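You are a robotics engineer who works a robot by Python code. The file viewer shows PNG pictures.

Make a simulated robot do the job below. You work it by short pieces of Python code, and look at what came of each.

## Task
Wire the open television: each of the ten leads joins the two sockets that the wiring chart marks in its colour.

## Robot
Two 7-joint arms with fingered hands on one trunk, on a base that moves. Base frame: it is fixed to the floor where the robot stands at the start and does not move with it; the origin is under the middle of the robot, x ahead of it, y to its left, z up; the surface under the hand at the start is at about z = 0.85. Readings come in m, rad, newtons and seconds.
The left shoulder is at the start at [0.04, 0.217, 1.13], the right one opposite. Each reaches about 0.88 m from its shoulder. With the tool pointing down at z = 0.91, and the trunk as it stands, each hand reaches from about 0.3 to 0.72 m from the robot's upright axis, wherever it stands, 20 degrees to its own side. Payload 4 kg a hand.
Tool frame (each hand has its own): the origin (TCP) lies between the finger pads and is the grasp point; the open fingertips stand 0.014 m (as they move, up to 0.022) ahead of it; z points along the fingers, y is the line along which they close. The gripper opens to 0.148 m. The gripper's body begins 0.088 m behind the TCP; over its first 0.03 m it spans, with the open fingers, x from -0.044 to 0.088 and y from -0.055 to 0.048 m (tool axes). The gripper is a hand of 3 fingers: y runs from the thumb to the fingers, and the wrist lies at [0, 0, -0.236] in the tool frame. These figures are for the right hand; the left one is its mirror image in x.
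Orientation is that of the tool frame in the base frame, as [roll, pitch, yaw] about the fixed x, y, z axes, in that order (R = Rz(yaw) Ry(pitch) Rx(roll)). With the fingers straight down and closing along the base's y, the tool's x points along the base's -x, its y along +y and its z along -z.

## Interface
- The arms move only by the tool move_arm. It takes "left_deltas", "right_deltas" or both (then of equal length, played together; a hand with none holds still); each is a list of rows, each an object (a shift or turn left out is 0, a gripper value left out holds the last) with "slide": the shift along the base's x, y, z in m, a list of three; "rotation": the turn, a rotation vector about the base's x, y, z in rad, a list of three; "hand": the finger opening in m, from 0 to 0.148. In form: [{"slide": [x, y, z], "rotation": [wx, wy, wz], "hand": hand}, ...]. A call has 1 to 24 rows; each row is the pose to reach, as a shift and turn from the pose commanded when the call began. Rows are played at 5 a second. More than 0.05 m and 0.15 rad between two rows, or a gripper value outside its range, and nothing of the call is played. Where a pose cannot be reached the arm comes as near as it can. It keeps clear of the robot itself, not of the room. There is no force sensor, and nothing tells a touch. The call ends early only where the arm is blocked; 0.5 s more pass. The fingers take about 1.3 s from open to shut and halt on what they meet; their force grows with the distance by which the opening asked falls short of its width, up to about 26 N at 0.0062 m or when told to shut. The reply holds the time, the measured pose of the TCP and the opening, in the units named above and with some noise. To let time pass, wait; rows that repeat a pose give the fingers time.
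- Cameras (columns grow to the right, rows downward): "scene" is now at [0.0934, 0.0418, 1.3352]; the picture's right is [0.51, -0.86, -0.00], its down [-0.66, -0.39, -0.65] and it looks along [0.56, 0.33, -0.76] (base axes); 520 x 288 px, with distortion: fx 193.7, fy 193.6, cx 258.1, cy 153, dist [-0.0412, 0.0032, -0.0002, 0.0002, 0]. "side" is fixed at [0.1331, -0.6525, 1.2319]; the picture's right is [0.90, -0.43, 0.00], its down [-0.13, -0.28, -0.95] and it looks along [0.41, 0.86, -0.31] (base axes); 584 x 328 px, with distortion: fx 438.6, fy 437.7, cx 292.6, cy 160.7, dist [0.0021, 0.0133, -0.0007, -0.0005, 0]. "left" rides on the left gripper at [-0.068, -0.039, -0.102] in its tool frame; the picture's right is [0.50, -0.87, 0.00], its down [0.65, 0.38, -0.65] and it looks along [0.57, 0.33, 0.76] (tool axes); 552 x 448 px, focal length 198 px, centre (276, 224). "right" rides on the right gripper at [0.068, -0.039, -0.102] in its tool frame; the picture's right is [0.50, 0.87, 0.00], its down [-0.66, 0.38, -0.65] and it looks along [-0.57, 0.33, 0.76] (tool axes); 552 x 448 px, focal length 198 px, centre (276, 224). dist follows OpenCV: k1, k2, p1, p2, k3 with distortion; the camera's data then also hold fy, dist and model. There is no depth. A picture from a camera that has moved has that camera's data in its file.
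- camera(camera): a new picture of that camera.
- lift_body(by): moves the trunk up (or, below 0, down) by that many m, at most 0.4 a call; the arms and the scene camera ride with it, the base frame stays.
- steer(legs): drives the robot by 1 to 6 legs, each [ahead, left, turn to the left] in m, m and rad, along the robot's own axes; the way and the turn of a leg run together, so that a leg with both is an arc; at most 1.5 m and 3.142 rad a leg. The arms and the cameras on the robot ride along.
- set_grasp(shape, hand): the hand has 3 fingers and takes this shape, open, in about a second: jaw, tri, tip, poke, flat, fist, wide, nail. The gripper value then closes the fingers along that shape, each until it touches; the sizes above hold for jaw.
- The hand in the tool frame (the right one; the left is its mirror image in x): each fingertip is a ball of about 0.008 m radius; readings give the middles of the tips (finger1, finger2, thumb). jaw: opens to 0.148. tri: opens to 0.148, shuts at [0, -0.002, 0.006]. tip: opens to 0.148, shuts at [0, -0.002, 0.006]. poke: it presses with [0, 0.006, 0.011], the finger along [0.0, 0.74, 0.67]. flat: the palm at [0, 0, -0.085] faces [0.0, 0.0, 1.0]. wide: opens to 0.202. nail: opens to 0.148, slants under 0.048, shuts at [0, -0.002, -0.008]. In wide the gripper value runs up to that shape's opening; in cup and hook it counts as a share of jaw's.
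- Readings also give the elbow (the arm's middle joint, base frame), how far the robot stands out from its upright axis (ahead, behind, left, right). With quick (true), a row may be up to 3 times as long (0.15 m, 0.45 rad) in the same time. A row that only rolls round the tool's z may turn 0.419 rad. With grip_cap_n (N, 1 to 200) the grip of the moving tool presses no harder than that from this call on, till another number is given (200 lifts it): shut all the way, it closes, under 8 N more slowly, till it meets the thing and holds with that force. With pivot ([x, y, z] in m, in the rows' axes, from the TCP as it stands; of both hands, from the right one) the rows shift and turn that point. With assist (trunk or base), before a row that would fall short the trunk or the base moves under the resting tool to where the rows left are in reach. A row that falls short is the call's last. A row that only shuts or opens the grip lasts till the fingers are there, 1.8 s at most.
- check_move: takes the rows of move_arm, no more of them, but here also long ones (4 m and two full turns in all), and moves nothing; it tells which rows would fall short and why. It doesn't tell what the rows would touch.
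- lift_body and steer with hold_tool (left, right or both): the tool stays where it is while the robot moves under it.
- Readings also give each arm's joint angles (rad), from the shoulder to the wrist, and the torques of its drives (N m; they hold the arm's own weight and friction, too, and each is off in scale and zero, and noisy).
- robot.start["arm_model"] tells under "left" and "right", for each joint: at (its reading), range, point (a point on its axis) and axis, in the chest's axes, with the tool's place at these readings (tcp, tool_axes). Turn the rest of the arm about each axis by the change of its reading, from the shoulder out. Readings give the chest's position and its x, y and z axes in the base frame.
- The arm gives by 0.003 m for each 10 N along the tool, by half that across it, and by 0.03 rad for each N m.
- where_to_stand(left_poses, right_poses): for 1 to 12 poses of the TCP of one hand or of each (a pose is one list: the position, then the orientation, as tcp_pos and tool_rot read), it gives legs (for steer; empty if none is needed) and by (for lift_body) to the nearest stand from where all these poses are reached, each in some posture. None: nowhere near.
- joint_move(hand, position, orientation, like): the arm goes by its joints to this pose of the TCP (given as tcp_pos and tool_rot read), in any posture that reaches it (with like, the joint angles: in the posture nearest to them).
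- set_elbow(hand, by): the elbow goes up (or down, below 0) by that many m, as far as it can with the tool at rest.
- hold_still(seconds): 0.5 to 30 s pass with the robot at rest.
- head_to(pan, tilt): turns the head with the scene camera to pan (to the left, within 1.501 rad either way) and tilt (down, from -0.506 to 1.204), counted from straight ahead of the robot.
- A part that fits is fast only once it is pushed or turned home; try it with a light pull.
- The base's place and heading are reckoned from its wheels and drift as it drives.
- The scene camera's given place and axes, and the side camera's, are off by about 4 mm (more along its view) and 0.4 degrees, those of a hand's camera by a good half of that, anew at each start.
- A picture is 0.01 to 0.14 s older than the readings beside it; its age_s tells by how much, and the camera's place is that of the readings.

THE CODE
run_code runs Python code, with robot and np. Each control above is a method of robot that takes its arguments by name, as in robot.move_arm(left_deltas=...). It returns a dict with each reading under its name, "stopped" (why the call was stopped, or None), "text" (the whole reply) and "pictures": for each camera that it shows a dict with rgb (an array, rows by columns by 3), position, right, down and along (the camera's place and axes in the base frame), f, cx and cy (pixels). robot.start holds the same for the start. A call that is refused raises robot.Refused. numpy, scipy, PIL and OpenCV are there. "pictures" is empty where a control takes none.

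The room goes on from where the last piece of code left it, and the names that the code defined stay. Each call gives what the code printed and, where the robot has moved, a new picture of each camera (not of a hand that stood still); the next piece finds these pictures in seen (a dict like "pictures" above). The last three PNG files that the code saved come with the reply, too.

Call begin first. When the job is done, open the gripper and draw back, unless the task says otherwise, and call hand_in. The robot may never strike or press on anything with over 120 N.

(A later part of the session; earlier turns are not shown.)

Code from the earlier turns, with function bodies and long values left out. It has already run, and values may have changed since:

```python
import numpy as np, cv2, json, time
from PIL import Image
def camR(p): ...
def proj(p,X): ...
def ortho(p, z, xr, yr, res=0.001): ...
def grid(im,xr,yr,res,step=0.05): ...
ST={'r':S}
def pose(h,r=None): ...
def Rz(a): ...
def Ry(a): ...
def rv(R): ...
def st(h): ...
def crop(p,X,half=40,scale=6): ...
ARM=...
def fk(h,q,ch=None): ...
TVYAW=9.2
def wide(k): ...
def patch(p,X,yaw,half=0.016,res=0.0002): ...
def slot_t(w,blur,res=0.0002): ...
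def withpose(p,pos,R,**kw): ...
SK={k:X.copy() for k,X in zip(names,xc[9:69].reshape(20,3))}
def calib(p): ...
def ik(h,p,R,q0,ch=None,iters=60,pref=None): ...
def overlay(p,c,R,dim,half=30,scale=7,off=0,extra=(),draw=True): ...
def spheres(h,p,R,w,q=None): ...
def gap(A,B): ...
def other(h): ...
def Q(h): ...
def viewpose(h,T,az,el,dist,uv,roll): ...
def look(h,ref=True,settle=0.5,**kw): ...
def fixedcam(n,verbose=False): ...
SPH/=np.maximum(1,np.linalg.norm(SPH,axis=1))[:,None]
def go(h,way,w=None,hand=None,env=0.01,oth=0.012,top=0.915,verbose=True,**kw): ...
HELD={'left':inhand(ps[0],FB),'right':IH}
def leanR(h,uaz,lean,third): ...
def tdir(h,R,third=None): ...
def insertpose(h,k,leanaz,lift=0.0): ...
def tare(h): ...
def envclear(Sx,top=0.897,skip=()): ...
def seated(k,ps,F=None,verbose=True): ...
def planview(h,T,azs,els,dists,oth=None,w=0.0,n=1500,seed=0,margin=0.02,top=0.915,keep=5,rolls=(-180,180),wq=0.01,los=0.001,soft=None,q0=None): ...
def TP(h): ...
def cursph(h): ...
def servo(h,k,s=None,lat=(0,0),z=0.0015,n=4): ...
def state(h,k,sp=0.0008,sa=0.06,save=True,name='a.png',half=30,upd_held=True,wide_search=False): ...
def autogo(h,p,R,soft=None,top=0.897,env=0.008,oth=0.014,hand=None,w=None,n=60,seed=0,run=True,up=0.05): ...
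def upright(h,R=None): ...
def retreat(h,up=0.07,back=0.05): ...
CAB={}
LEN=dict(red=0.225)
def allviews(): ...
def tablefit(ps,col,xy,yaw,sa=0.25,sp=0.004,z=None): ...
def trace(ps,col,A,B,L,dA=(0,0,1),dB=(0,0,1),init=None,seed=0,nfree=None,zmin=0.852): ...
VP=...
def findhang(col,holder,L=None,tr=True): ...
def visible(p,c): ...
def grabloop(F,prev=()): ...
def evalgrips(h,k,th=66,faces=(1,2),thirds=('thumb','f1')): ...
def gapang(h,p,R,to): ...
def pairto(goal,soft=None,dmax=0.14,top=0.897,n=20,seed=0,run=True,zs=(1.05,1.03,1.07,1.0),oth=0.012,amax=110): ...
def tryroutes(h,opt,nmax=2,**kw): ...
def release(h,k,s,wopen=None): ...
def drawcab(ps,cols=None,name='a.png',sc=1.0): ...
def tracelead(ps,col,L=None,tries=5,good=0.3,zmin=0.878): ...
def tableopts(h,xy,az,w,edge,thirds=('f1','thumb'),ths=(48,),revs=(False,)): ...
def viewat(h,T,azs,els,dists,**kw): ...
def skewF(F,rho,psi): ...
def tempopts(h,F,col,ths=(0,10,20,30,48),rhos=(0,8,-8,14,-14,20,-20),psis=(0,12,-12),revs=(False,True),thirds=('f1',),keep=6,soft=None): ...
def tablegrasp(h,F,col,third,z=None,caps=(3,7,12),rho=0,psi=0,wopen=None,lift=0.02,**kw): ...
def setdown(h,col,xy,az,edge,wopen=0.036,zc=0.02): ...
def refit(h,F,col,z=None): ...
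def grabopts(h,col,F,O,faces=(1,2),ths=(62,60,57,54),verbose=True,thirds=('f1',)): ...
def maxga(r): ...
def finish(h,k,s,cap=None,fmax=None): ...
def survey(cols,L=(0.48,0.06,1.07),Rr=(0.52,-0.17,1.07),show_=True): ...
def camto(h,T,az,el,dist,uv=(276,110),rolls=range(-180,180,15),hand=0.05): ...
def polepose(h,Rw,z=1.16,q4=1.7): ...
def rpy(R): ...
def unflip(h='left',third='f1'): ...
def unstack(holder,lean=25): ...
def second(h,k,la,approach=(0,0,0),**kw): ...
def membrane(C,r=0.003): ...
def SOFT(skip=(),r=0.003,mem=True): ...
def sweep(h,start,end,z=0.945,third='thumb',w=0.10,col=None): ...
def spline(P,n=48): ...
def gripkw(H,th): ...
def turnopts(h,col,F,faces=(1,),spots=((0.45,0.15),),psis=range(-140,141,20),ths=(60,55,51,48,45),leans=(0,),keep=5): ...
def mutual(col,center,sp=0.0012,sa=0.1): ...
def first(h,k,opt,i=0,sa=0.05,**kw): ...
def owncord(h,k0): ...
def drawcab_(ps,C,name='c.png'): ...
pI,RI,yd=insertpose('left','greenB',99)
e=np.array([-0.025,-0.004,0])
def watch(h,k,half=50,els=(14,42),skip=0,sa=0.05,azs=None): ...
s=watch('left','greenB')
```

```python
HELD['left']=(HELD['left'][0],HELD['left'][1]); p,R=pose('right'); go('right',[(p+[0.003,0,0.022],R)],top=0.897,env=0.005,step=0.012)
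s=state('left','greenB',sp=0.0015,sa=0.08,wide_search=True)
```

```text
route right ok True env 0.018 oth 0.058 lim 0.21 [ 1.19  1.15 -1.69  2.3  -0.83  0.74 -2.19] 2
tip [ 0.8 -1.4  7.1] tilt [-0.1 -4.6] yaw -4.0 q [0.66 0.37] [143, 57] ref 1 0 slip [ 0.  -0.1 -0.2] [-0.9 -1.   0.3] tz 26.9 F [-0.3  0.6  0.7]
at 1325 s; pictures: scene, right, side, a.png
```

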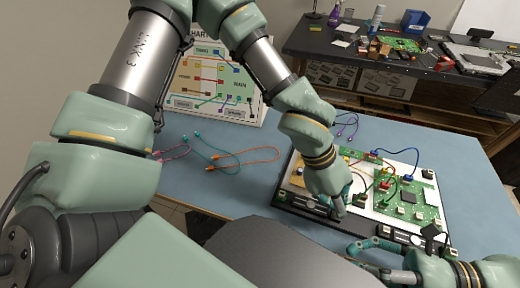

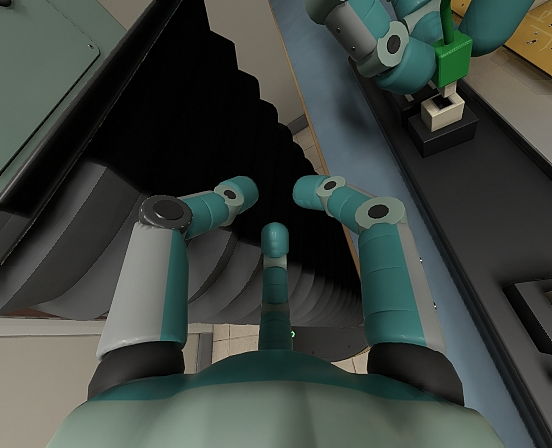

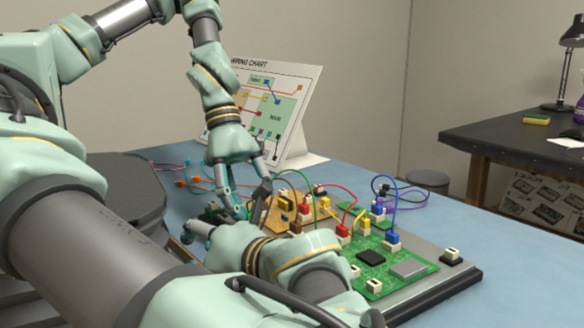

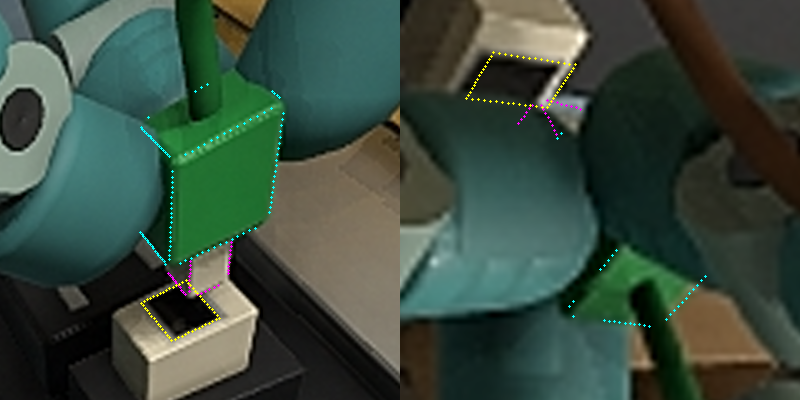

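```python
BIAS={'left':np.zeros(3),'right':np.zeros(3)}
_calib0=calib if not hasattr(calib,'wrapped') else _calib0
def calib(p):
    q=_calib0(p); return withpose(q,q['position']+BIAS[p['h']],camR(q))
calib.wrapped=True
def setbias(h,k,n=3,thr=0.7):
    BIAS[h]=np.zeros(3); X=SK[k]; out=[]; res=0.0002; R=Rz(TVYAW)
    for i in range(n):
        p=look(h,ref=False,settle=0); d=X-p['position']; se=-d[2]/np.linalg.norm(d); px=(d@p['along'])/p['f']; g=patch(p,X,TVYAW,0.012,res).astype(np.float32).mean(2); t=slot_t(wide(k),0.45*px/np.sqrt(se))
        m=cv2.matchTemplate(g,t,cv2.TM_CCOEFF_NORMED); _,sc,_,(c,r)=cv2.minMaxLoc(m); nn=g.shape[0]//2; e=(r+t.shape[0]//2-nn)*res*R[:,0]+(c+t.shape[1]//2-nn)*res*R[:,1]; d/=np.linalg.norm(d); e=e-d*(e@d); out.append(np.r_[e*1000,sc])
    out=np.array(out); print('bias',h,np.round(out,2).tolist())
    if out[:,3].min()>thr: BIAS[h]=out[:,:3].mean(0)/1000
setbias('left','greenB')
s=state('left','greenB',sp=0.0015,sa=0.08,wide_search=True)
```

```text
bias left [[0.94, -1.18, 0.71, 0.62], [0.94, -1.18, 0.71, 0.62], [0.94, -1.18, 0.71, 0.63]]
tip [ 0.9 -1.6  7. ] tilt [-0.  -4.9] yaw -4.1 q [0.7  0.33] [138, 54] ref 1 0 slip [ 0.   0.  -0.1] [-0.3 -0.1 -0.1] tz 27.0 F [-0.1  0.5  0.8]
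at 1325 s; pictures: scene, side, a.png
```

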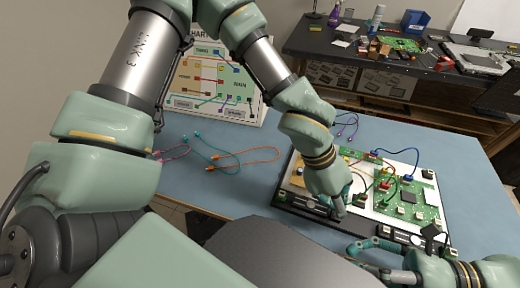

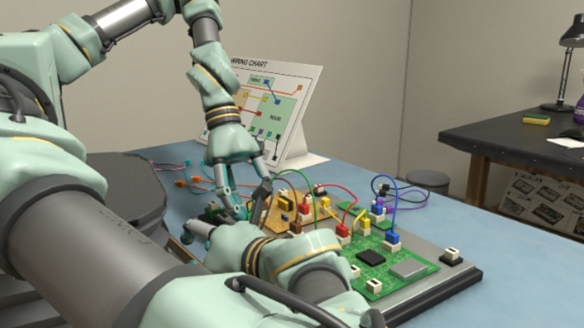

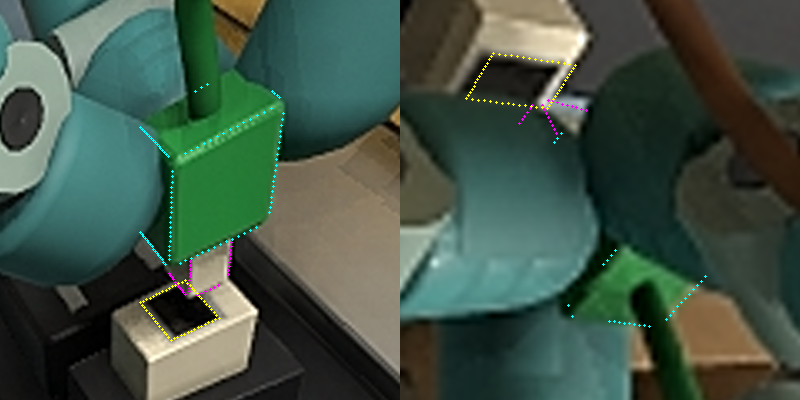

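```python
BIAS['left']=np.array([0.94,-1.18,0.71])/1000*0.85
s=state('left','greenB',sp=0.0015,sa=0.08,wide_search=True)
```

```text
tip [ 1.  -2.2  7.3] tilt [-0.1 -5.4] yaw -4.3 q [0.76 0.34] [130, 50] ref 1 0 slip [-0.6  0.5 -0.3] [-0.5 -0.1 -0.3] tz 27.5 F [0.2 0.3 0.6]
at 1326 s; pictures: scene, side, a.png
```

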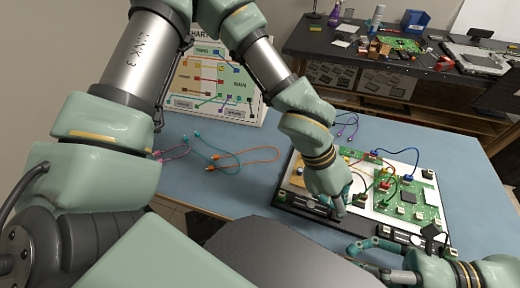

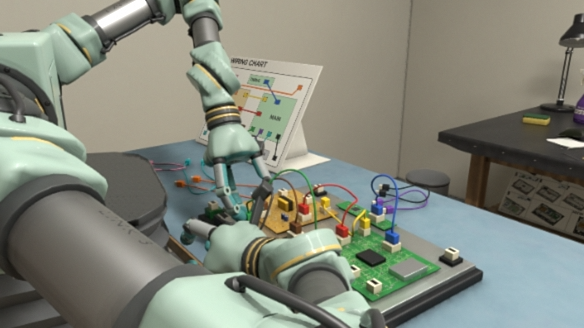

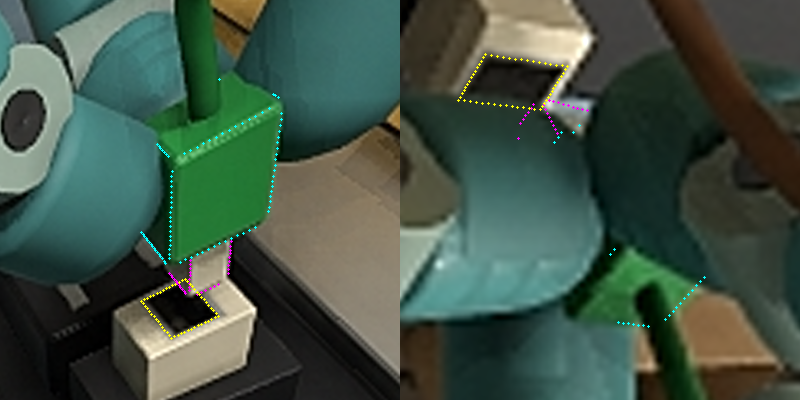

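```python
s=servo('left','greenB',s)
```

```text
tip [-1.3 -1.2  1.8] tilt [ 0.2 -0.8] yaw -0.6 q [0.75 0.39] [122, 46] ref 0 0 slip [-1.3  0.1 -0.1] [0.2 0.  0.5] tz 23.1 F [-0.4 -0.3  0.1]
tip [-0.4  0.4  0.7] tilt [ 0.6 -0.9] yaw -0.2 q [0.72 0.4 ] [122, 45] ref 0 0 slip [-0.5  0.1 -0.8] [ 0.  -0.3  0.4] tz 22.8 F [-0.3  0.1  0.8]
tip [0.4 0.3 1.8] tilt [ 0. -1.] yaw -0.1 q [0.81 0.43] [118, 46] ref 0 0 slip [ 0.   0.5 -0. ] [-0.2  0.5  0.1] tz 23.9 F [-0.6  0.2  0.8]
tip [0.3 0.5 1.5] tilt [-0.  -1.2] yaw -0.8 q [0.72 0.41] [116, 46] ref 0 0 slip [-0.   0.3 -0.2] [-0.2 -0.  -0.8] tz 23.8 F [-0.4  0.1  0.7]
[[-2.8, 10.1, 0.5], [-4.1, 1.2, -10.7], [-3.6, 1.5, 11.3]]
at 1331 s; pictures: scene, left, side, b.png
```

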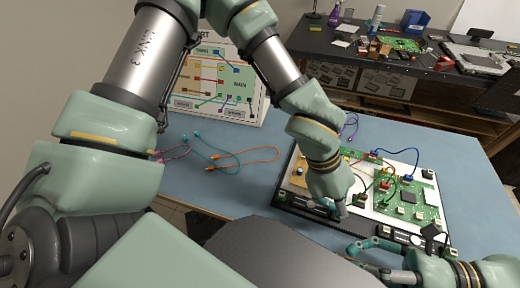

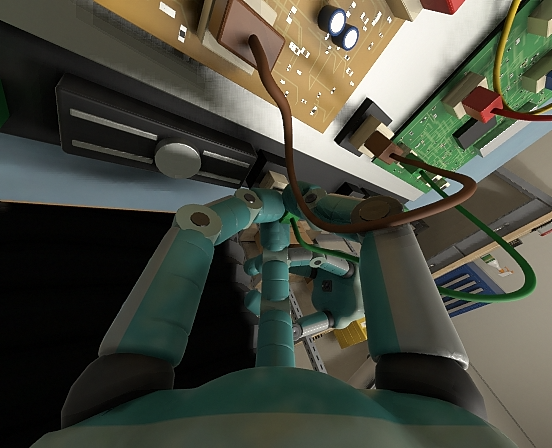

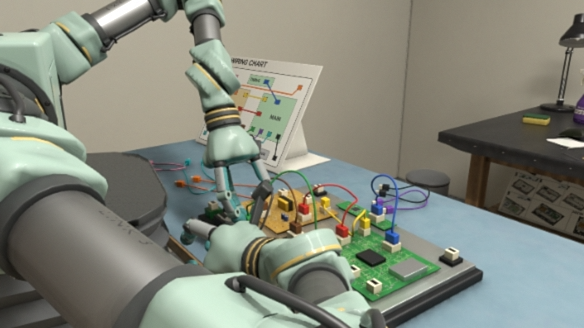

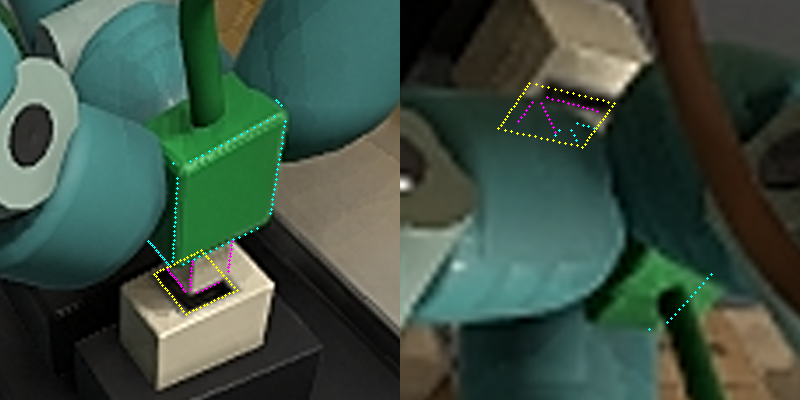

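```python
F=finish('left','greenB',s)
```

```text
tip [-0.4 -0.7 -0.4] tilt [-0.6 -2. ] yaw 0.3 q [0.69 0.34] [111, 29] ref 0 0 slip [ 1.  -2.1  0.5] [-0.9  0.5  1.1] tz 21.4 F [-0.4  0.2  1.5]
tip [ 0.  -0.6 -1.4] tilt [0.7 0.4] yaw 2.7 q [0.65 0.52] [120, 31] ref 0 0 slip [-1.  -0.3  1.5] [ 2.6 -0.7  2.4] tz 18.8 F [0.1 0.5 1.8]
tip [-1.  -0.4 -2.1] tilt [ 1.4 -0.5] yaw 2.4 q [0.62 0.51] [128, 53] ref 0 0 slip [-0.1 -0.3  1.1] [-0.6 -0.9 -0.4] tz 17.0 F [0.4 2.5 5.8]
tip [-0.1  0.4 -3.3] tilt [ 1.7 -3.1] yaw 1.7 q [0.74 0.46] [120, 46] ref 0 0 slip [-0.5 -0.2  1.6] [-2.4 -1.9 -0.8] tz 14.2 F [0.4 4.7 7.5]
tip [ 0.2  1.8 -6.6] tilt [-0.6  3.5] yaw 1.3 q [0.84 0.35] [118, 55] ref 0 0 slip [ 0.2 -0.3  0.9] [ 4.   2.1 -0.6] tz 10.4 F [2.3 6.1 4.3]
tip [ -0.9   0.4 -11.3] tilt [-2.   2.6] yaw 0.0 q [0.38 0.29] [92, 58] ref 0 0 slip [ 1.2 -0.6 -1.7] [ 1.1  1.1 -0.9] tz 6.9 F [-0.9  6.   6.7]
poor fit
[[-1.3, 12.2, 4.2], [4.5, 14.0, -6.8], [-0.5, 5.2, 12.9]]
unload F [ 2.  -0.6]
greenB tip [ 0.49 -0.54 -6.98] tilt [ 4.2 -0.7] q [0.64 0.29] ref [0, 0]
  fine [[0.5, 0.3, -0.2]] [-0.2  0.   0.2]
press (F,tz) [(7.7, 30.2), (10.7, 27.9), (12.2, 26.1), (16.3, 25.7)] [ 6.7  8.4 10.3]
greenB tip [ 0.39 -0.14 -7.38] tilt [-0.3  1.9] q [0.7  0.35] ref [0, 1]
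at 1359 s; pictures: scene, left, side, a.png
```

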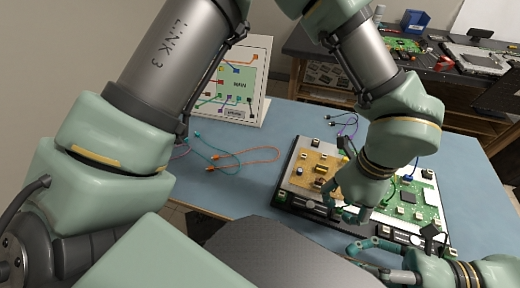

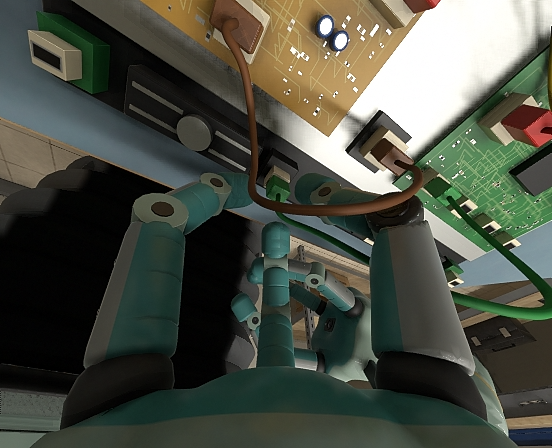

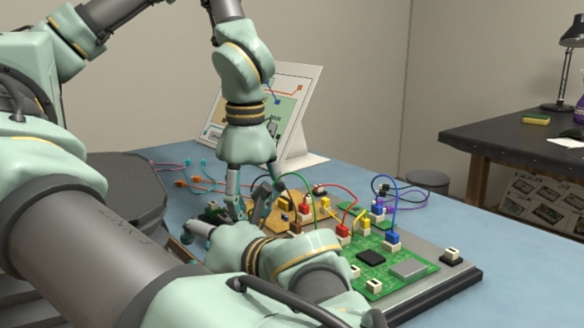

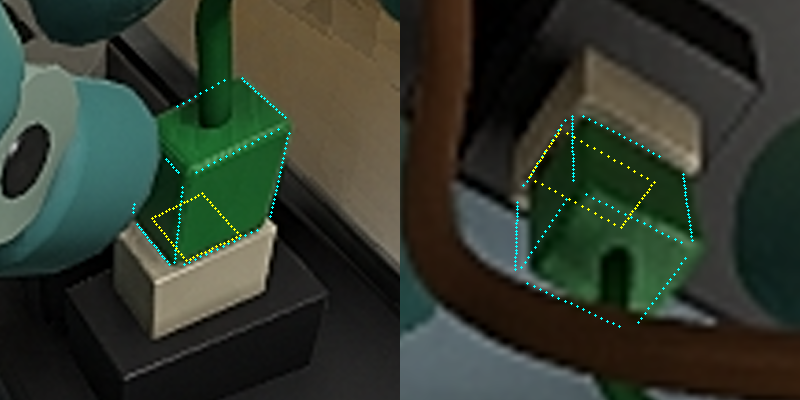

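```python
BIAS['left']=np.zeros(3); p,R=pose('left')
go('left',[(p+[-0.003,0,0.025],R),(p+[-0.02,0.04,0.08],R),(p+[0.0,0.08,0.13],R)],top=0.896,env=-0.002,oth=0.008,step=0.012,verbose=False)
p,R=pose('right'); go('right',[(p+[0.0,-0.03,0.06],R),(p+[0.04,-0.09,0.13],R)],top=0.897,env=0.005,step=0.015,verbose=False)
CAB['green']=ST['ownC']
ps=survey(['green','brown'],L=(0.39,0.08,1.04),Rr=(0.40,-0.16,1.05),show_=False)
def checkseats(ps,ks,name='b.png'):
    ims=[]
    for k in ks:
        use=[p for p in ps if visible(p,SK[k]+[0,0,0.008])]
        if not use: print(k,'not visible'); continue
        F=seated(k,use); ims+=[overlay(p,F['c'],F['R'],F['dim'],20,7,o)[:280,:280] for p,o in zip(use,F['offs'])]
    if ims: Image.fromarray(np.hstack(ims)).save(name)
checkseats(ps[:2],('greenA','greenB')); drawcab(ps[:2],['green','brown'])
```

```text
autogo left try 0 env 0.113 oth 0.083 [ 2.26  0.77 -2.06  2.19 -1.25  0.95  0.49] 5
autogo right try 0 env 0.027 oth 0.075 [ 2.04  0.97 -1.76  2.05 -1.35  1.43 -0.01] 14
green cost 0.38 len 0.232 [[0.434, -0.118, 0.924], [0.432, -0.108, 0.971], [0.427, -0.077, 0.996], [0.405, -0.055, 0.988], [0.375, -0.043, 0.956], [0.357, -0.029, 0.918]]
brown cost 0.35 len 0.203 [[0.402, 0.038, 0.923], [0.382, 0.012, 0.964], [0.392, -0.009, 0.981], [0.413, -0.03, 0.974], [0.423, -0.051, 0.948], [0.423, -0.065, 0.918]]
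greenA tip [ 0.13 -0.26 -6.61] tilt [-0.2  2. ] q [0.58 0.76] ref [3, 7]
greenB tip [ 0.32  0.56 -7.9 ] tilt [-2.7  3.4] q [0.82 0.64] ref [3, 7]
at 1371 s; pictures: scene, right, left, side, b.png, a.png
```

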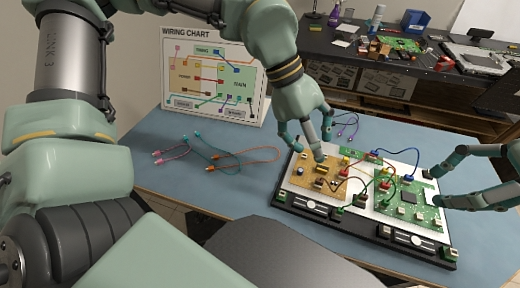

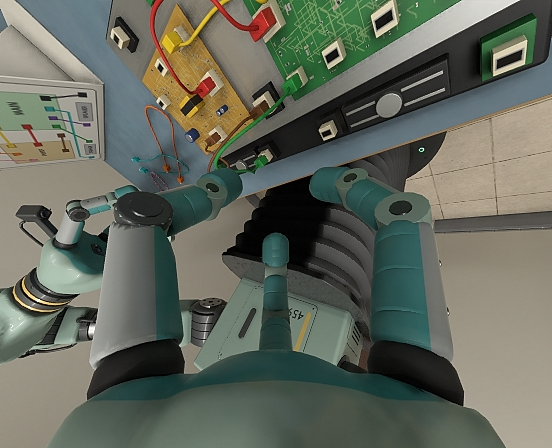

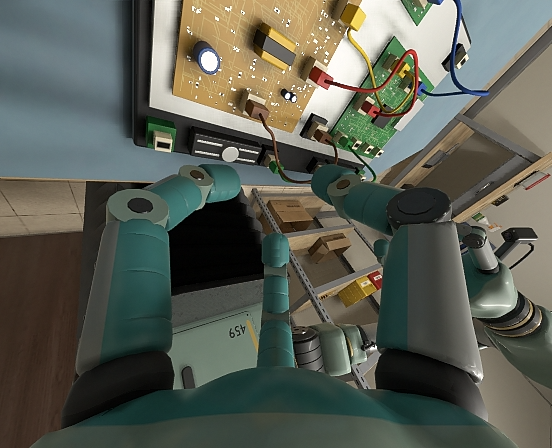

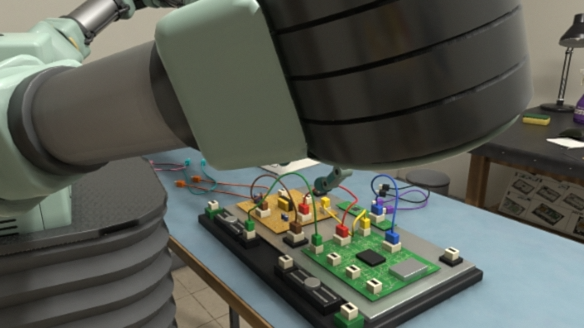

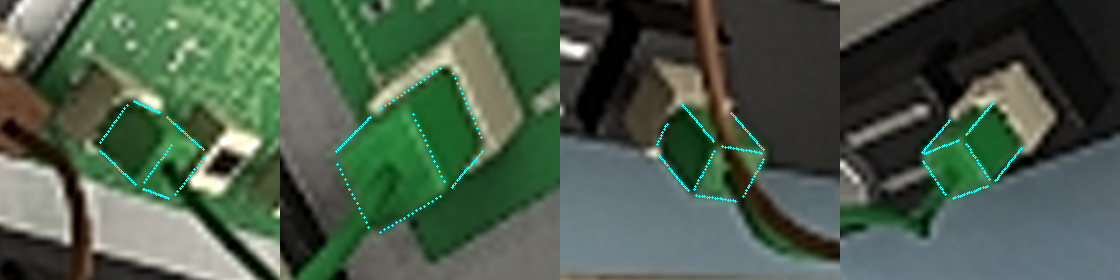

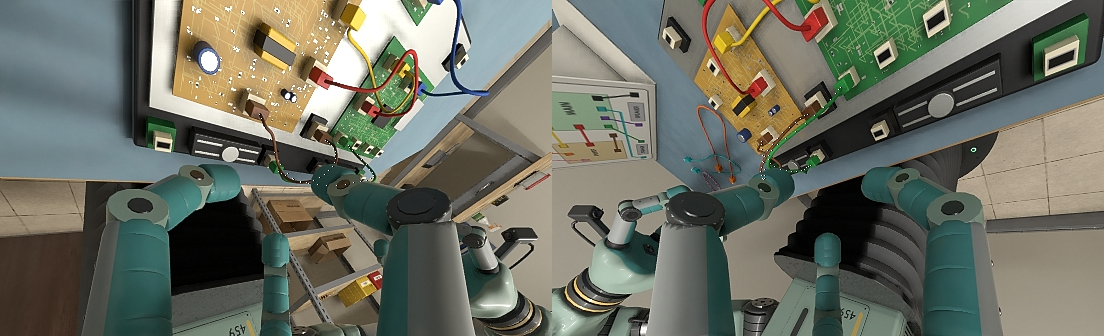

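```python
def lowview(h,k,azs,els=(10,22),dists=(0.12,0.19),n=6000,w=0.028):
    soft=SOFT(); V=planview(h,SK[k]+[0,0,0.006],azs,els,dists,w=w,n=n,top=0.9,soft=soft,keep=8)
    for c in V:
        if c[1][2]<0.915 or c[4][5]>0.005: continue
        try: autogo(h,c[1],c[2],soft=soft,n=30,hand=w); break
        except RuntimeError as e:
            if 'no route' not in str(e): raise
    else: raise RuntimeError('no view')
    print(k,np.round(c[4][:3],2),c[1]); return look(h)
def gapview(p,k,half=20):
    F=seated(k,[p]); uv=proj(p,SK[k]+[0,0,0.004]+np.vstack([np.zeros(3),SPH*0.017])); hf=int(np.clip(np.abs(uv-uv[0]).max(),12,70)); im=crop(p,SK[k]+[0,0,0.004],hf,150/hf+1e-6)[:300,:300]
    up=proj(p,SK[k]+np.array([[0,0,0],[0,0,0.01]])); d=up[1]-up[0]; M=cv2.getRotationMatrix2D((150,150),np.degrees(np.arctan2(d[0],-d[1])),1); return cv2.warpAffine(np.ascontiguousarray(im),M,(300,300))
v=lowview('right','greenA',(-140,-85))
Image.fromarray(np.hstack([gapview(v,k) for k in ('greenA','greenB','brownB','redB') if visible(v,SK[k]+[0,0,0.006])])).save('a.png')
```

```text
autogo right try 0 env 0.027 oth 0.031 [ 1.66  0.85 -1.87  1.75 -0.97  1.63 -0.01] 8
greenA [-86.72  20.49   0.12] [ 0.3568 -0.1379  0.9606]
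greenA tip [ 0.13  1.65 -8.65] tilt [0.7 3.4] q [0.81] ref [1]
Traceback (most recent call last):
  File "code201", line 15, in <module>
    Image.fromarray(np.hstack([gapview(v,k) for k in ('greenA','greenB','brownB','redB') if visible(v,SK[k]+[0,0,0.006])])).save('a.png')
                               ~~~~~~~^^^^^
  File "code201", line 12, in gapview
    F=seated(k,[p]); uv=proj(p,SK[k]+[0,0,0.004]+np.vstack([np.zeros(3),SPH*0.017])); hf=int(np.clip(np.abs(uv-uv[0]).max(),12,70)); im=crop(p,SK[k]+[0,0,0.004],hf,150/hf+1e-6)[:300,:300]
                                                                                                                                        ~~~~^^^^^^^^^^^^^^^^^^^^^^^^^^^^^^^^^^^^
  File "code5", line 8, in crop
    return cv2.warpAffine(np.ascontiguousarray(p['rgb']),M,(2*half*scale,2*half*scale),flags=cv2.INTER_CUBIC)
           ~~~~~~~~~~~~~~^^^^^^^^^^^^^^^^^^^^^^^^^^^^^^^^^^^^^^^^^^^^^^^^^^^^^^^^^^^^^^^^^^^^^^^^^^^^^^^^^^^^
cv2.error: OpenCV(4.12.0) :-1: error: (-5:Bad argument) in function 'warpAffine'
> Overload resolution failed:
>  - Can't parse 'dsize'. Sequence item with index 0 has a wrong type
>  - Can't parse 'dsize'. Sequence item with index 0 has a wrong type
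at 1374 s; pictures: scene, right, side
```

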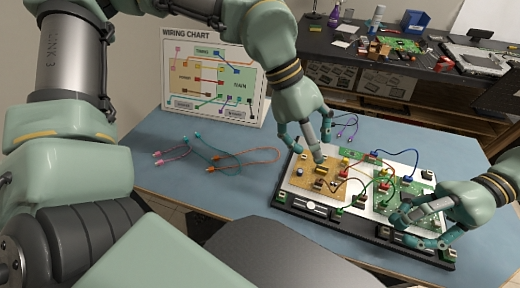

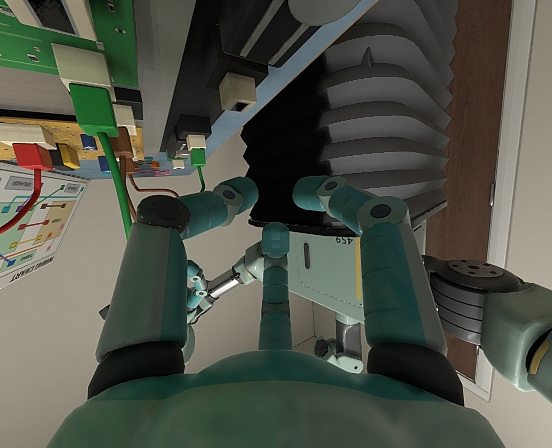

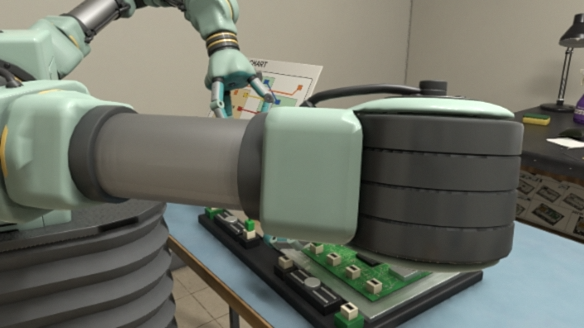

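```python
def upview(p,X,field=0.02,size=260):
    d=X-p['position']; d/=np.linalg.norm(d); r=np.cross(d,[0,0,1.]); r/=np.linalg.norm(r); dn=np.cross(d,r); s=np.linspace(-field,field,size); G=X+s[None,:,None]*r+s[:,None,None]*dn
    uv=proj(p,G.reshape(-1,3)).reshape(size,size,2).astype(np.float32); return cv2.remap(np.ascontiguousarray(p['rgb']),uv[...,0],uv[...,1],cv2.INTER_CUBIC)
def gapview(p,k):
    F=seated(k,[p]); return upview(p,SK[k]+[0,0,0.004])
Image.fromarray(np.hstack([gapview(v,k) for k in ('greenA','greenB','redA')])).save('a.png')
```

```text
greenA tip [ 0.13  1.65 -8.65] tilt [0.7 3.4] q [0.81] ref [1]
greenB tip [ 0.37 -0.69 -8.55] tilt [-2.4  0.3] q [0.68] ref [1]
redA tip [ 0.4   0.98 -8.56] tilt [0.6 1.9] q [0.57] ref [1]
at 1374 s; pictures: a.png
```

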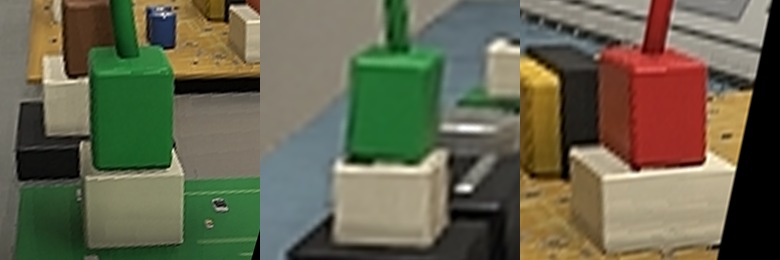

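```python
p,R=pose('right'); go('right',[(p+[0,-0.02,0.04],R),(p+[0.03,-0.05,0.1],R)],top=0.897,step=0.02,verbose=False)
autogo('right',np.array([0.45,-0.2,1.07]),leanR('right',-90,20,'f1'),soft=SOFT(),hand=0.05)
def bestview(h,T,azs,els,dists,uv=(276,110),n=400,hand=0.05,ref=False,seed=0):
    rng=np.random.default_rng(seed); q0=Q(h); sh=fk(h,q0)[2][1]; O=cursph(other(h)); soft=SOFT(); C=[]
    for i in range(n*10):
        a=(rng.uniform(*azs),rng.uniform(*els),rng.uniform(*dists)); p,R=viewpose(h,np.array(T),*a,uv,rng.uniform(-180,180))
        if 0.3<np.linalg.norm(p-0.236*R[:,2]-sh)<0.625 and R[2,2]<-0.45: C.append((a[2]+0.02*np.linalg.norm(rv(R@pose(h)[1].T)),p,R,a))
    for sc,p,R,a in sorted(C,key=lambda c:c[0])[:n]:
        Sx=spheres(h,p,R,hand)
        if envclear(Sx).min()<0.015 or gap(Sx,O)<0.03 or gap(Sx,soft)<0.012: continue
        q,e=ik(h,p,R,q0,iters=40)
        if e>1e-3 or np.minimum(q-ARM[h]['lo'],ARM[h]['hi']-q).min()<0.12 or q[1]>1.4: continue
        try: autogo(h,p,R,soft=soft,hand=hand,n=15); print(np.round(a,2)); return look(h,ref=ref)
        except RuntimeError as e:
            if 'no route' not in str(e): raise
    raise RuntimeError('no view')
v=bestview('left',[0.72,0.04,0.855],(60,200),(45,80),(0.2,0.3))
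xr,yr=(0.62,0.84),(-0.06,0.16)
Image.fromarray(grid(ortho(v,0.854,xr,yr,0.0004),xr,yr,0.0004)).save('a.png')
```

```text
autogo right try 0 env 0.102 oth 0.102 [ 2.12  0.89 -1.82  1.85 -1.48  1.66 -0.1 ] 8
autogo left try 0 env 0.038 oth 0.070 [ 1.93  0.28 -2.18  1.34 -1.42  0.85  0.4 ] 10
[115.73  62.29   0.2 ]
at 1382 s; pictures: scene, right, left, side, a.png
```

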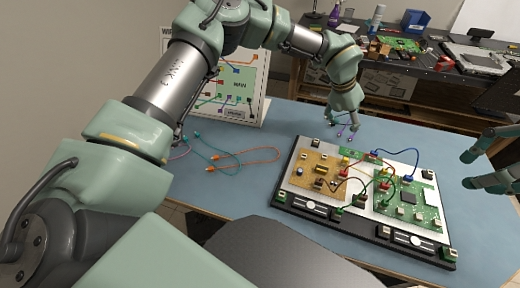

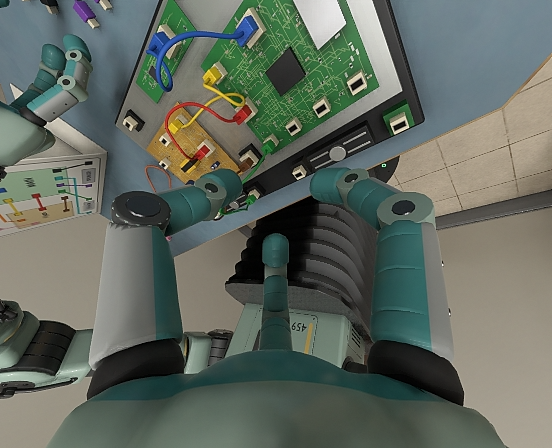

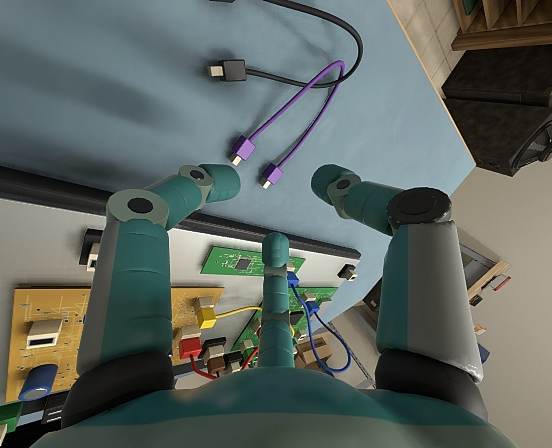

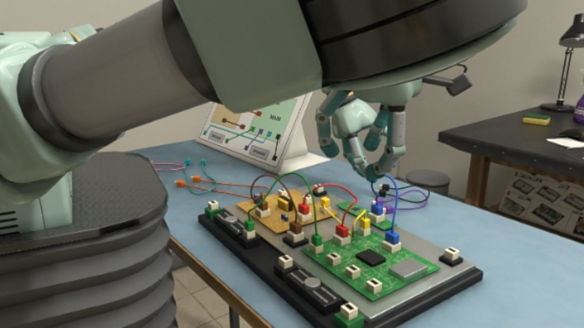

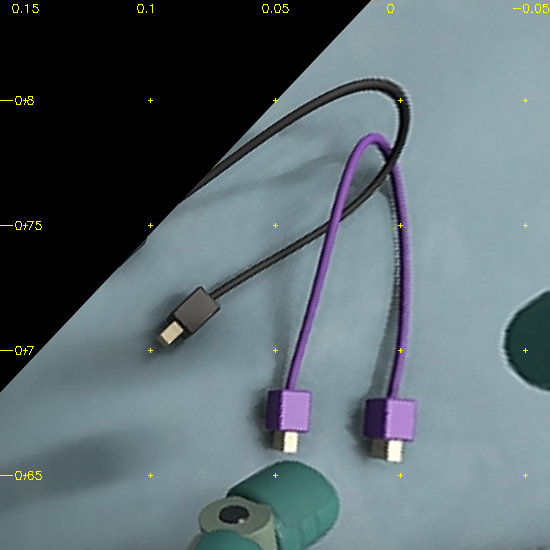

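```python
FP=tablefit([v],'purple',(0.675,0.045),178); FP2=tablefit([v],'purple',(0.673,0.003),178); FK=tablefit([v],'black',(0.714,0.082),130)
Image.fromarray(np.hstack([overlay(v,F['c'],F['R'],F['dim'],22,6) for F in (FP,FP2,FK)])).save('a.png')
TO=tempopts('left',FP,'purple',ths=(15,25,35,45),rhos=(0,),psis=(0,),revs=(True,))
```

```text
c [0.6757 0.0458 0.8558] a [-0.996  0.085 -0.003] Y [-0.003 -0.001  1.   ] q [0.73] sd [0.5 0.6 0.6 0.5 0.5 0.7] s [80. 80.]
   on edge az 175
c [0.6723 0.0056 0.8559] a [-0.995  0.099 -0.002] Y [-0.002 -0.     1.   ] q [0.81] sd [0.5 0.7 0.6 0.5 0.5 0.9] s [65. 65.]
   on edge az 174
c [0.7142 0.0837 0.8562] a [-0.68   0.733 -0.001] Y [-0.002 -0.001  1.   ] q [0.63] sd [0.5 0.5 0.6 0.5 0.5 0.4] s [96. 96.]
   on edge az 133
(np.float64(2.970340087864325), 'f1', 0, 0, {'th': 15, 'uc': 0.002, 'ac': -0.001, 'rev': True}, np.float64(0.027), array([ 1.77,  0.05, -2.24,  0.98, -1.51,  1.14, -1.65]))
(np.float64(3.806123007370592), 'f1', 0, 0, {'th': 25, 'uc': 0.002, 'ac': -0.001, 'rev': True}, np.float64(0.018), array([ 1.85,  0.09, -2.34,  1.25, -1.68,  0.87, -1.23]))
at 1382 s; pictures: a.png
```

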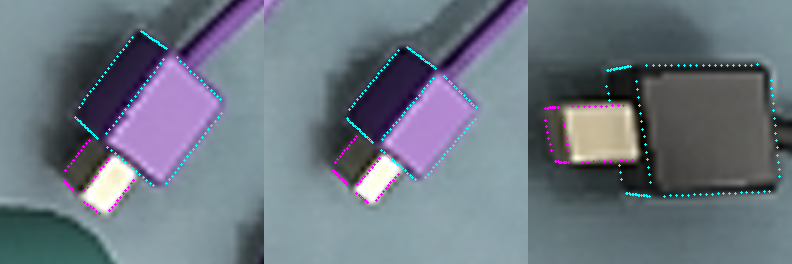

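```python
F=tablegrasp('left',FP,'purple','f1',th=25,uc=0.002,ac=-0.001,rev=True,wopen=0.029,caps=(3,7,10))
```

```text
autogo left try 0 env 0.028 oth 0.082 [ 1.92  0.1  -2.32  1.26 -1.62  0.92 -1.3 ] 16
   refit [0.7 0.3 0.2] [0.73] [164]
  fine [[1.5, -0.8, -4.4], [0.4, -0.5, -1.7], [-0.4, 0.9, -0.5]] [-0.4 -0.   0. ]
   refit [0.2 0.8 0.2] [0.84] [160]
   err [-1.1  2.3 -4.2] [-0.2 -0.1  1.5]
   cap 3 w 0.0109 r [ 9.8 14.6 13.8] z [5.9 5.8 6.5]
   cap 7 w 0.0099 r [ 8.9 12.7 12.8] z [5.  6.2 4.6]
   cap 10 w 0.0098 r [ 7.7 12.7 12.8] z [4.8 6.2 4.6]
   lifted w 0.0091
at 1397 s; pictures: scene, left, side, a.png
```

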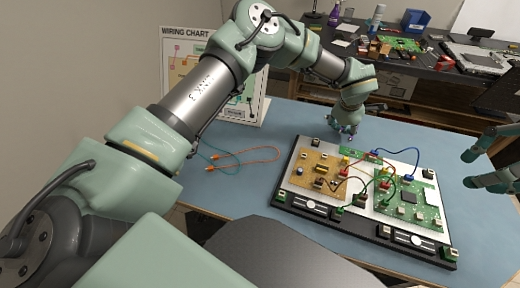

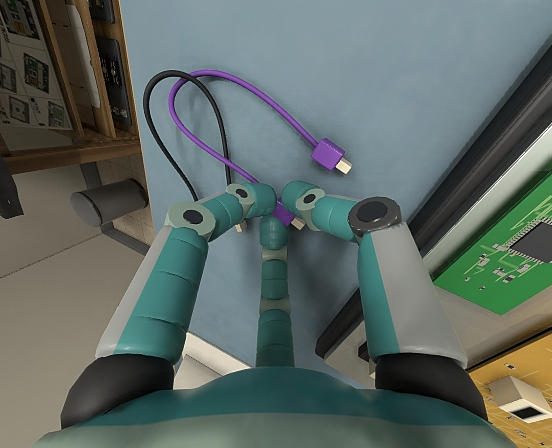

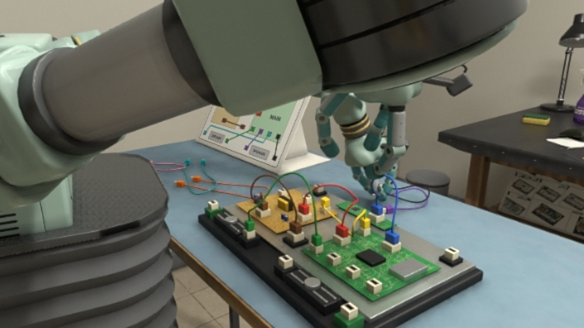

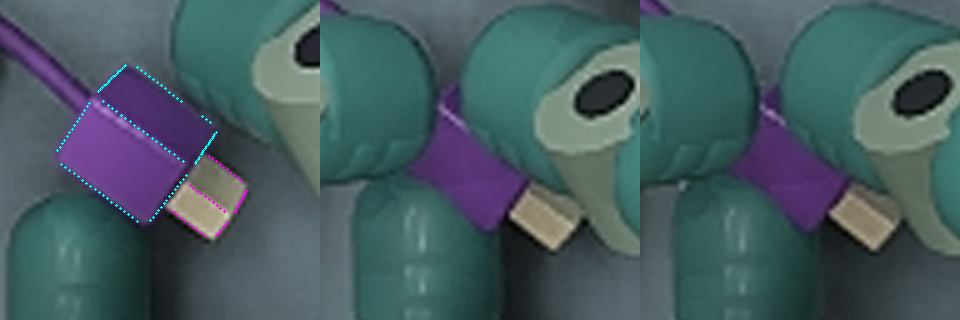

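```python
LEN['purple']=0.23; p,R=pose('left'); R1=Ry(-8)@R
go('left',[(np.array([0.695,0.07,0.94]),R),(np.array([0.70,0.085,1.03]),R1),(np.array([0.685,0.09,1.10]),R1)],top=0.897,env=0.003,step=0.01,rstep=0.08)
sc=fixedcam('scene'); sd=fixedcam('side'); v=look('left',ref=False); T=np.array([0.72,0.06,0.9]); Image.fromarray(np.hstack([crop(v,T,80,3),crop(sc,T,40,6),crop(sd,T,48,5)])).save('a.png')
```

```text
route left ok True env 0.029 oth 0.192 lim 0.39 [ 2.2   0.25 -2.18  1.3  -1.62  1.16 -1.56] 25
at 1404 s; pictures: scene, left, side, a.png
```

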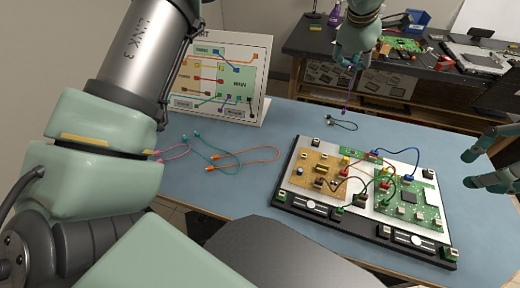

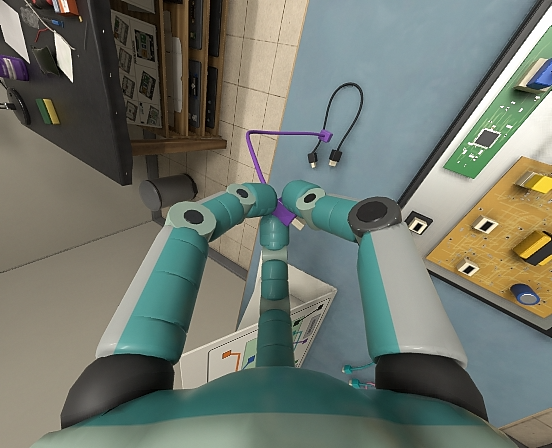

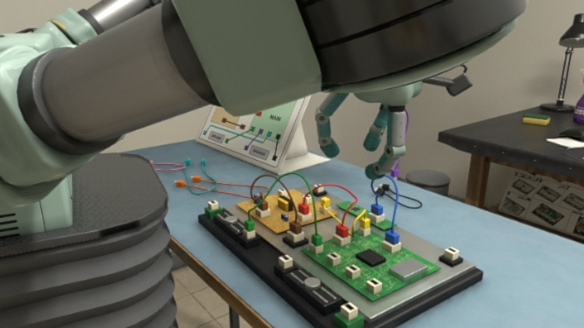

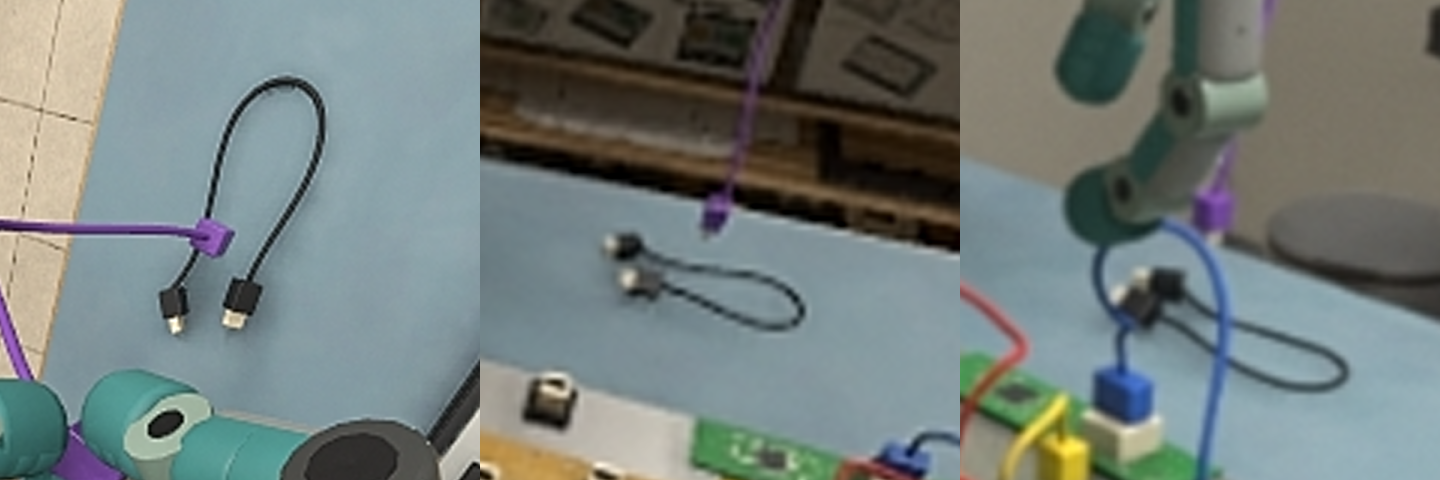

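```python
p,R=pose('left')
go('left',[(np.array([0.62,0.16,1.16]),leanR('left',-10,-20,'f1')),(np.array([0.44,0.2,1.18]),leanR('left',-20,-5,'f1'))],step=0.015,rstep=0.08); st('left')
autogo('right',VP['right'][0]+[0.03,0.0,0.03],VP['right'][1],soft=SOFT(),hand=0.05)
FB,ps=findhang('purple','left')
op=grabopts('right','purple',FB,cursph('left'),ths=(58,55,51,48,45))
```

```text
route left ok True env 0.179 oth 0.249 lim 0.35 [ 2.62  0.6  -2.2   1.71 -1.36  1.8  -2.17] 21
left tcp [0.439  0.202  1.1808] z [ 0.081  -0.026  -0.9964] y [0.765  0.6424 0.0455] w 0.0085 q [2.583, 0.613, -2.14, 1.71, -1.419, 1.845, -2.161] err [-1.   2.   0.8]
autogo right try 0 env 0.122 oth 0.057 [ 1.93  0.37 -1.64  1.74 -1.42  1.27  0.35] 9
c [0.4588 0.1762 0.9722] a [-0.014  0.078 -0.997] Y [ 0.997  0.074 -0.008] q [0.9  0.83] sd [0.4 0.6 0.8 1.2 0.9 1.4] s [66. 65. 65.]
vox 0.79 Z az -86 rel [ 0.019 -0.027 -0.207]
cord cost 0.25 len 0.218 [[0.0, -1.0, 8.0], [9.0, 2.0, 34.0], [26.0, 7.0, 66.0], [37.0, 11.0, 96.0], [37.0, 12.0, 123.0], [24.0, 12.0, 147.0], [7.0, 14.0, 168.0], [-6.0, 22.0, 186.0]]
  opt face 1 4 f1 cord in the way -0.008
  opt face 1 -176 f1 th 58 cord 0.016 oth 0.020 env 0.060 soft 0.089 lim 0.19
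  opt face 2 -86 f1 th 58 cord 0.010 oth 0.079 env 0.051 soft 0.090 lim 0.55
at 1415 s; pictures: scene, right, left, side, a.png
```

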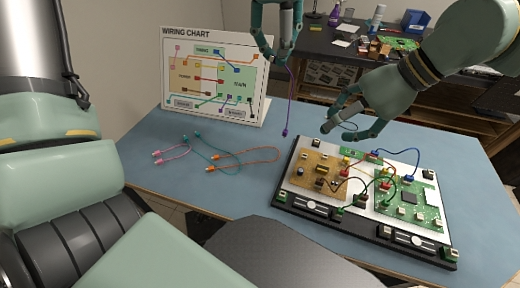

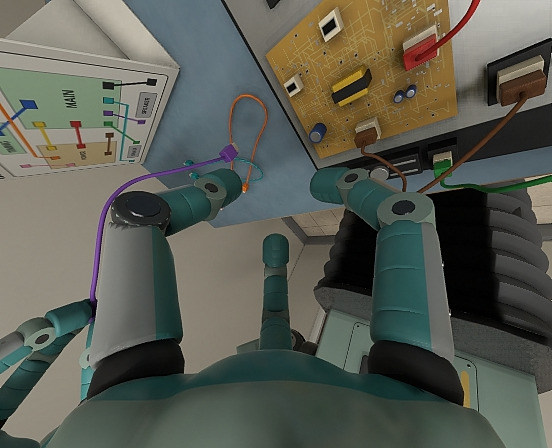

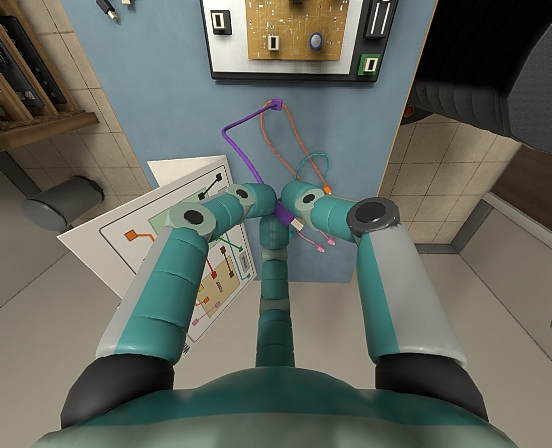

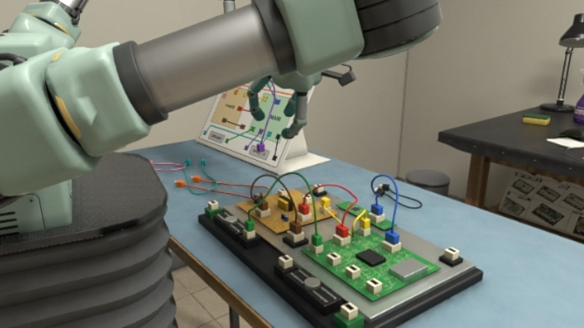

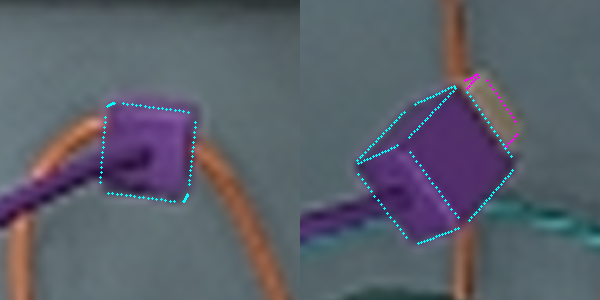

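```python
for h,k in (('right','purpleA'),('left','purpleB'),('right','tealA'),('left','tealB'),('right','blackA'),('left','blackB'),('right','blackB'),('left','blackA')): evalgrips(h,k,th=74,thirds=('f1',))
```

```text
purpleA right face 1 f1 lean 99 env -0.0090 soft -0.012 lim 0.15 q7 -2.9
  purpleA right face 1 f1 lean -81 env 0.0054 soft 0.029 lim 0.52 q7 -0.0
  purpleA right face 2 f1 lean 9 env 0.0050 soft -0.006 lim 0.66 q7 -1.7
  purpleA right face 2 f1 lean 189 env 0.0050 soft -0.005 lim 0.21 q7 1.9
  purpleB left face 1 f1 lean 99 env 0.0054 soft -0.001 lim 0.47 q7 1.0
  purpleB left face 1 f1 lean -81 env 0.0054 soft 0.010 lim 0.04 q7 -2.5
  purpleB left face 2 f1 lean 9 env 0.0039 soft -0.006 lim 0.31 q7 -1.0
  purpleB left face 2 f1 lean 189 env 0.0050 soft 0.030 lim 0.20 q7 2.6
  tealA right face 1 f1 lean 99 env 0.0054 soft 0.008 lim 0.09 q7 2.8
  tealA right face 1 f1 lean -81 env 0.0054 soft 0.060 lim 0.56 q7 -0.2
  tealA right face 2 f1 lean 9 env 0.0050 soft 0.015 lim 0.62 q7 -1.8
  tealA right face 2 f1 lean 189 env 0.0050 soft 0.034 lim 0.22 q7 1.8
  tealB left face 1 f1 lean 99 env 0.0054 soft 0.074 lim 0.03 q7 0.8
  tealB left face 1 f1 lean -81 env 0.0054 soft 0.025 lim 0.29 q7 -2.2
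  tealB left face 2 f1 lean 9 env 0.0050 soft 0.048 lim 0.38 q7 -1.0
  tealB left face 2 f1 lean 189 no ik
  blackA right face 1 f1 lean 99 env 0.0054 soft 0.048 lim 0.11 q7 2.9
  blackA right face 1 f1 lean -81 env 0.0054 soft 0.083 lim 0.62 q7 -0.3
  blackA right face 2 f1 lean 9 env 0.0050 soft 0.023 lim 0.59 q7 -2.0
  blackA right face 2 f1 lean 189 env 0.0050 soft 0.076 lim 0.26 q7 1.7
  blackB left face 1 f1 lean 99 env 0.0054 soft 0.064 lim 0.10 q7 0.9
  blackB left face 1 f1 lean -81 no ik
  blackB left face 2 f1 lean 9 no ik
  blackB left face 2 f1 lean 189 no ik
  blackB right face 1 f1 lean 99 env 0.0054 soft 0.078 lim 0.08 q7 -2.9
  blackB right face 1 f1 lean -81 env 0.0054 soft 0.135 lim 0.43 q7 -0.3
  blackB right face 2 f1 lean 9 env 0.0050 soft 0.070 lim 0.58 q7 -1.9
  blackB right face 2 f1 lean 189 env 0.0050 soft 0.112 lim 0.06 q7 1.7
  blackA left face 1 f1 lean 99 env 0.0054 soft 0.027 lim 0.17 q7 0.7
  blackA left face 1 f1 lean -81 no ik
  blackA left face 2 f1 lean 9 no ik
  blackA left face 2 f1 lean 189 no ik
at 1415 s; pictures: none, as the robot has not moved
```

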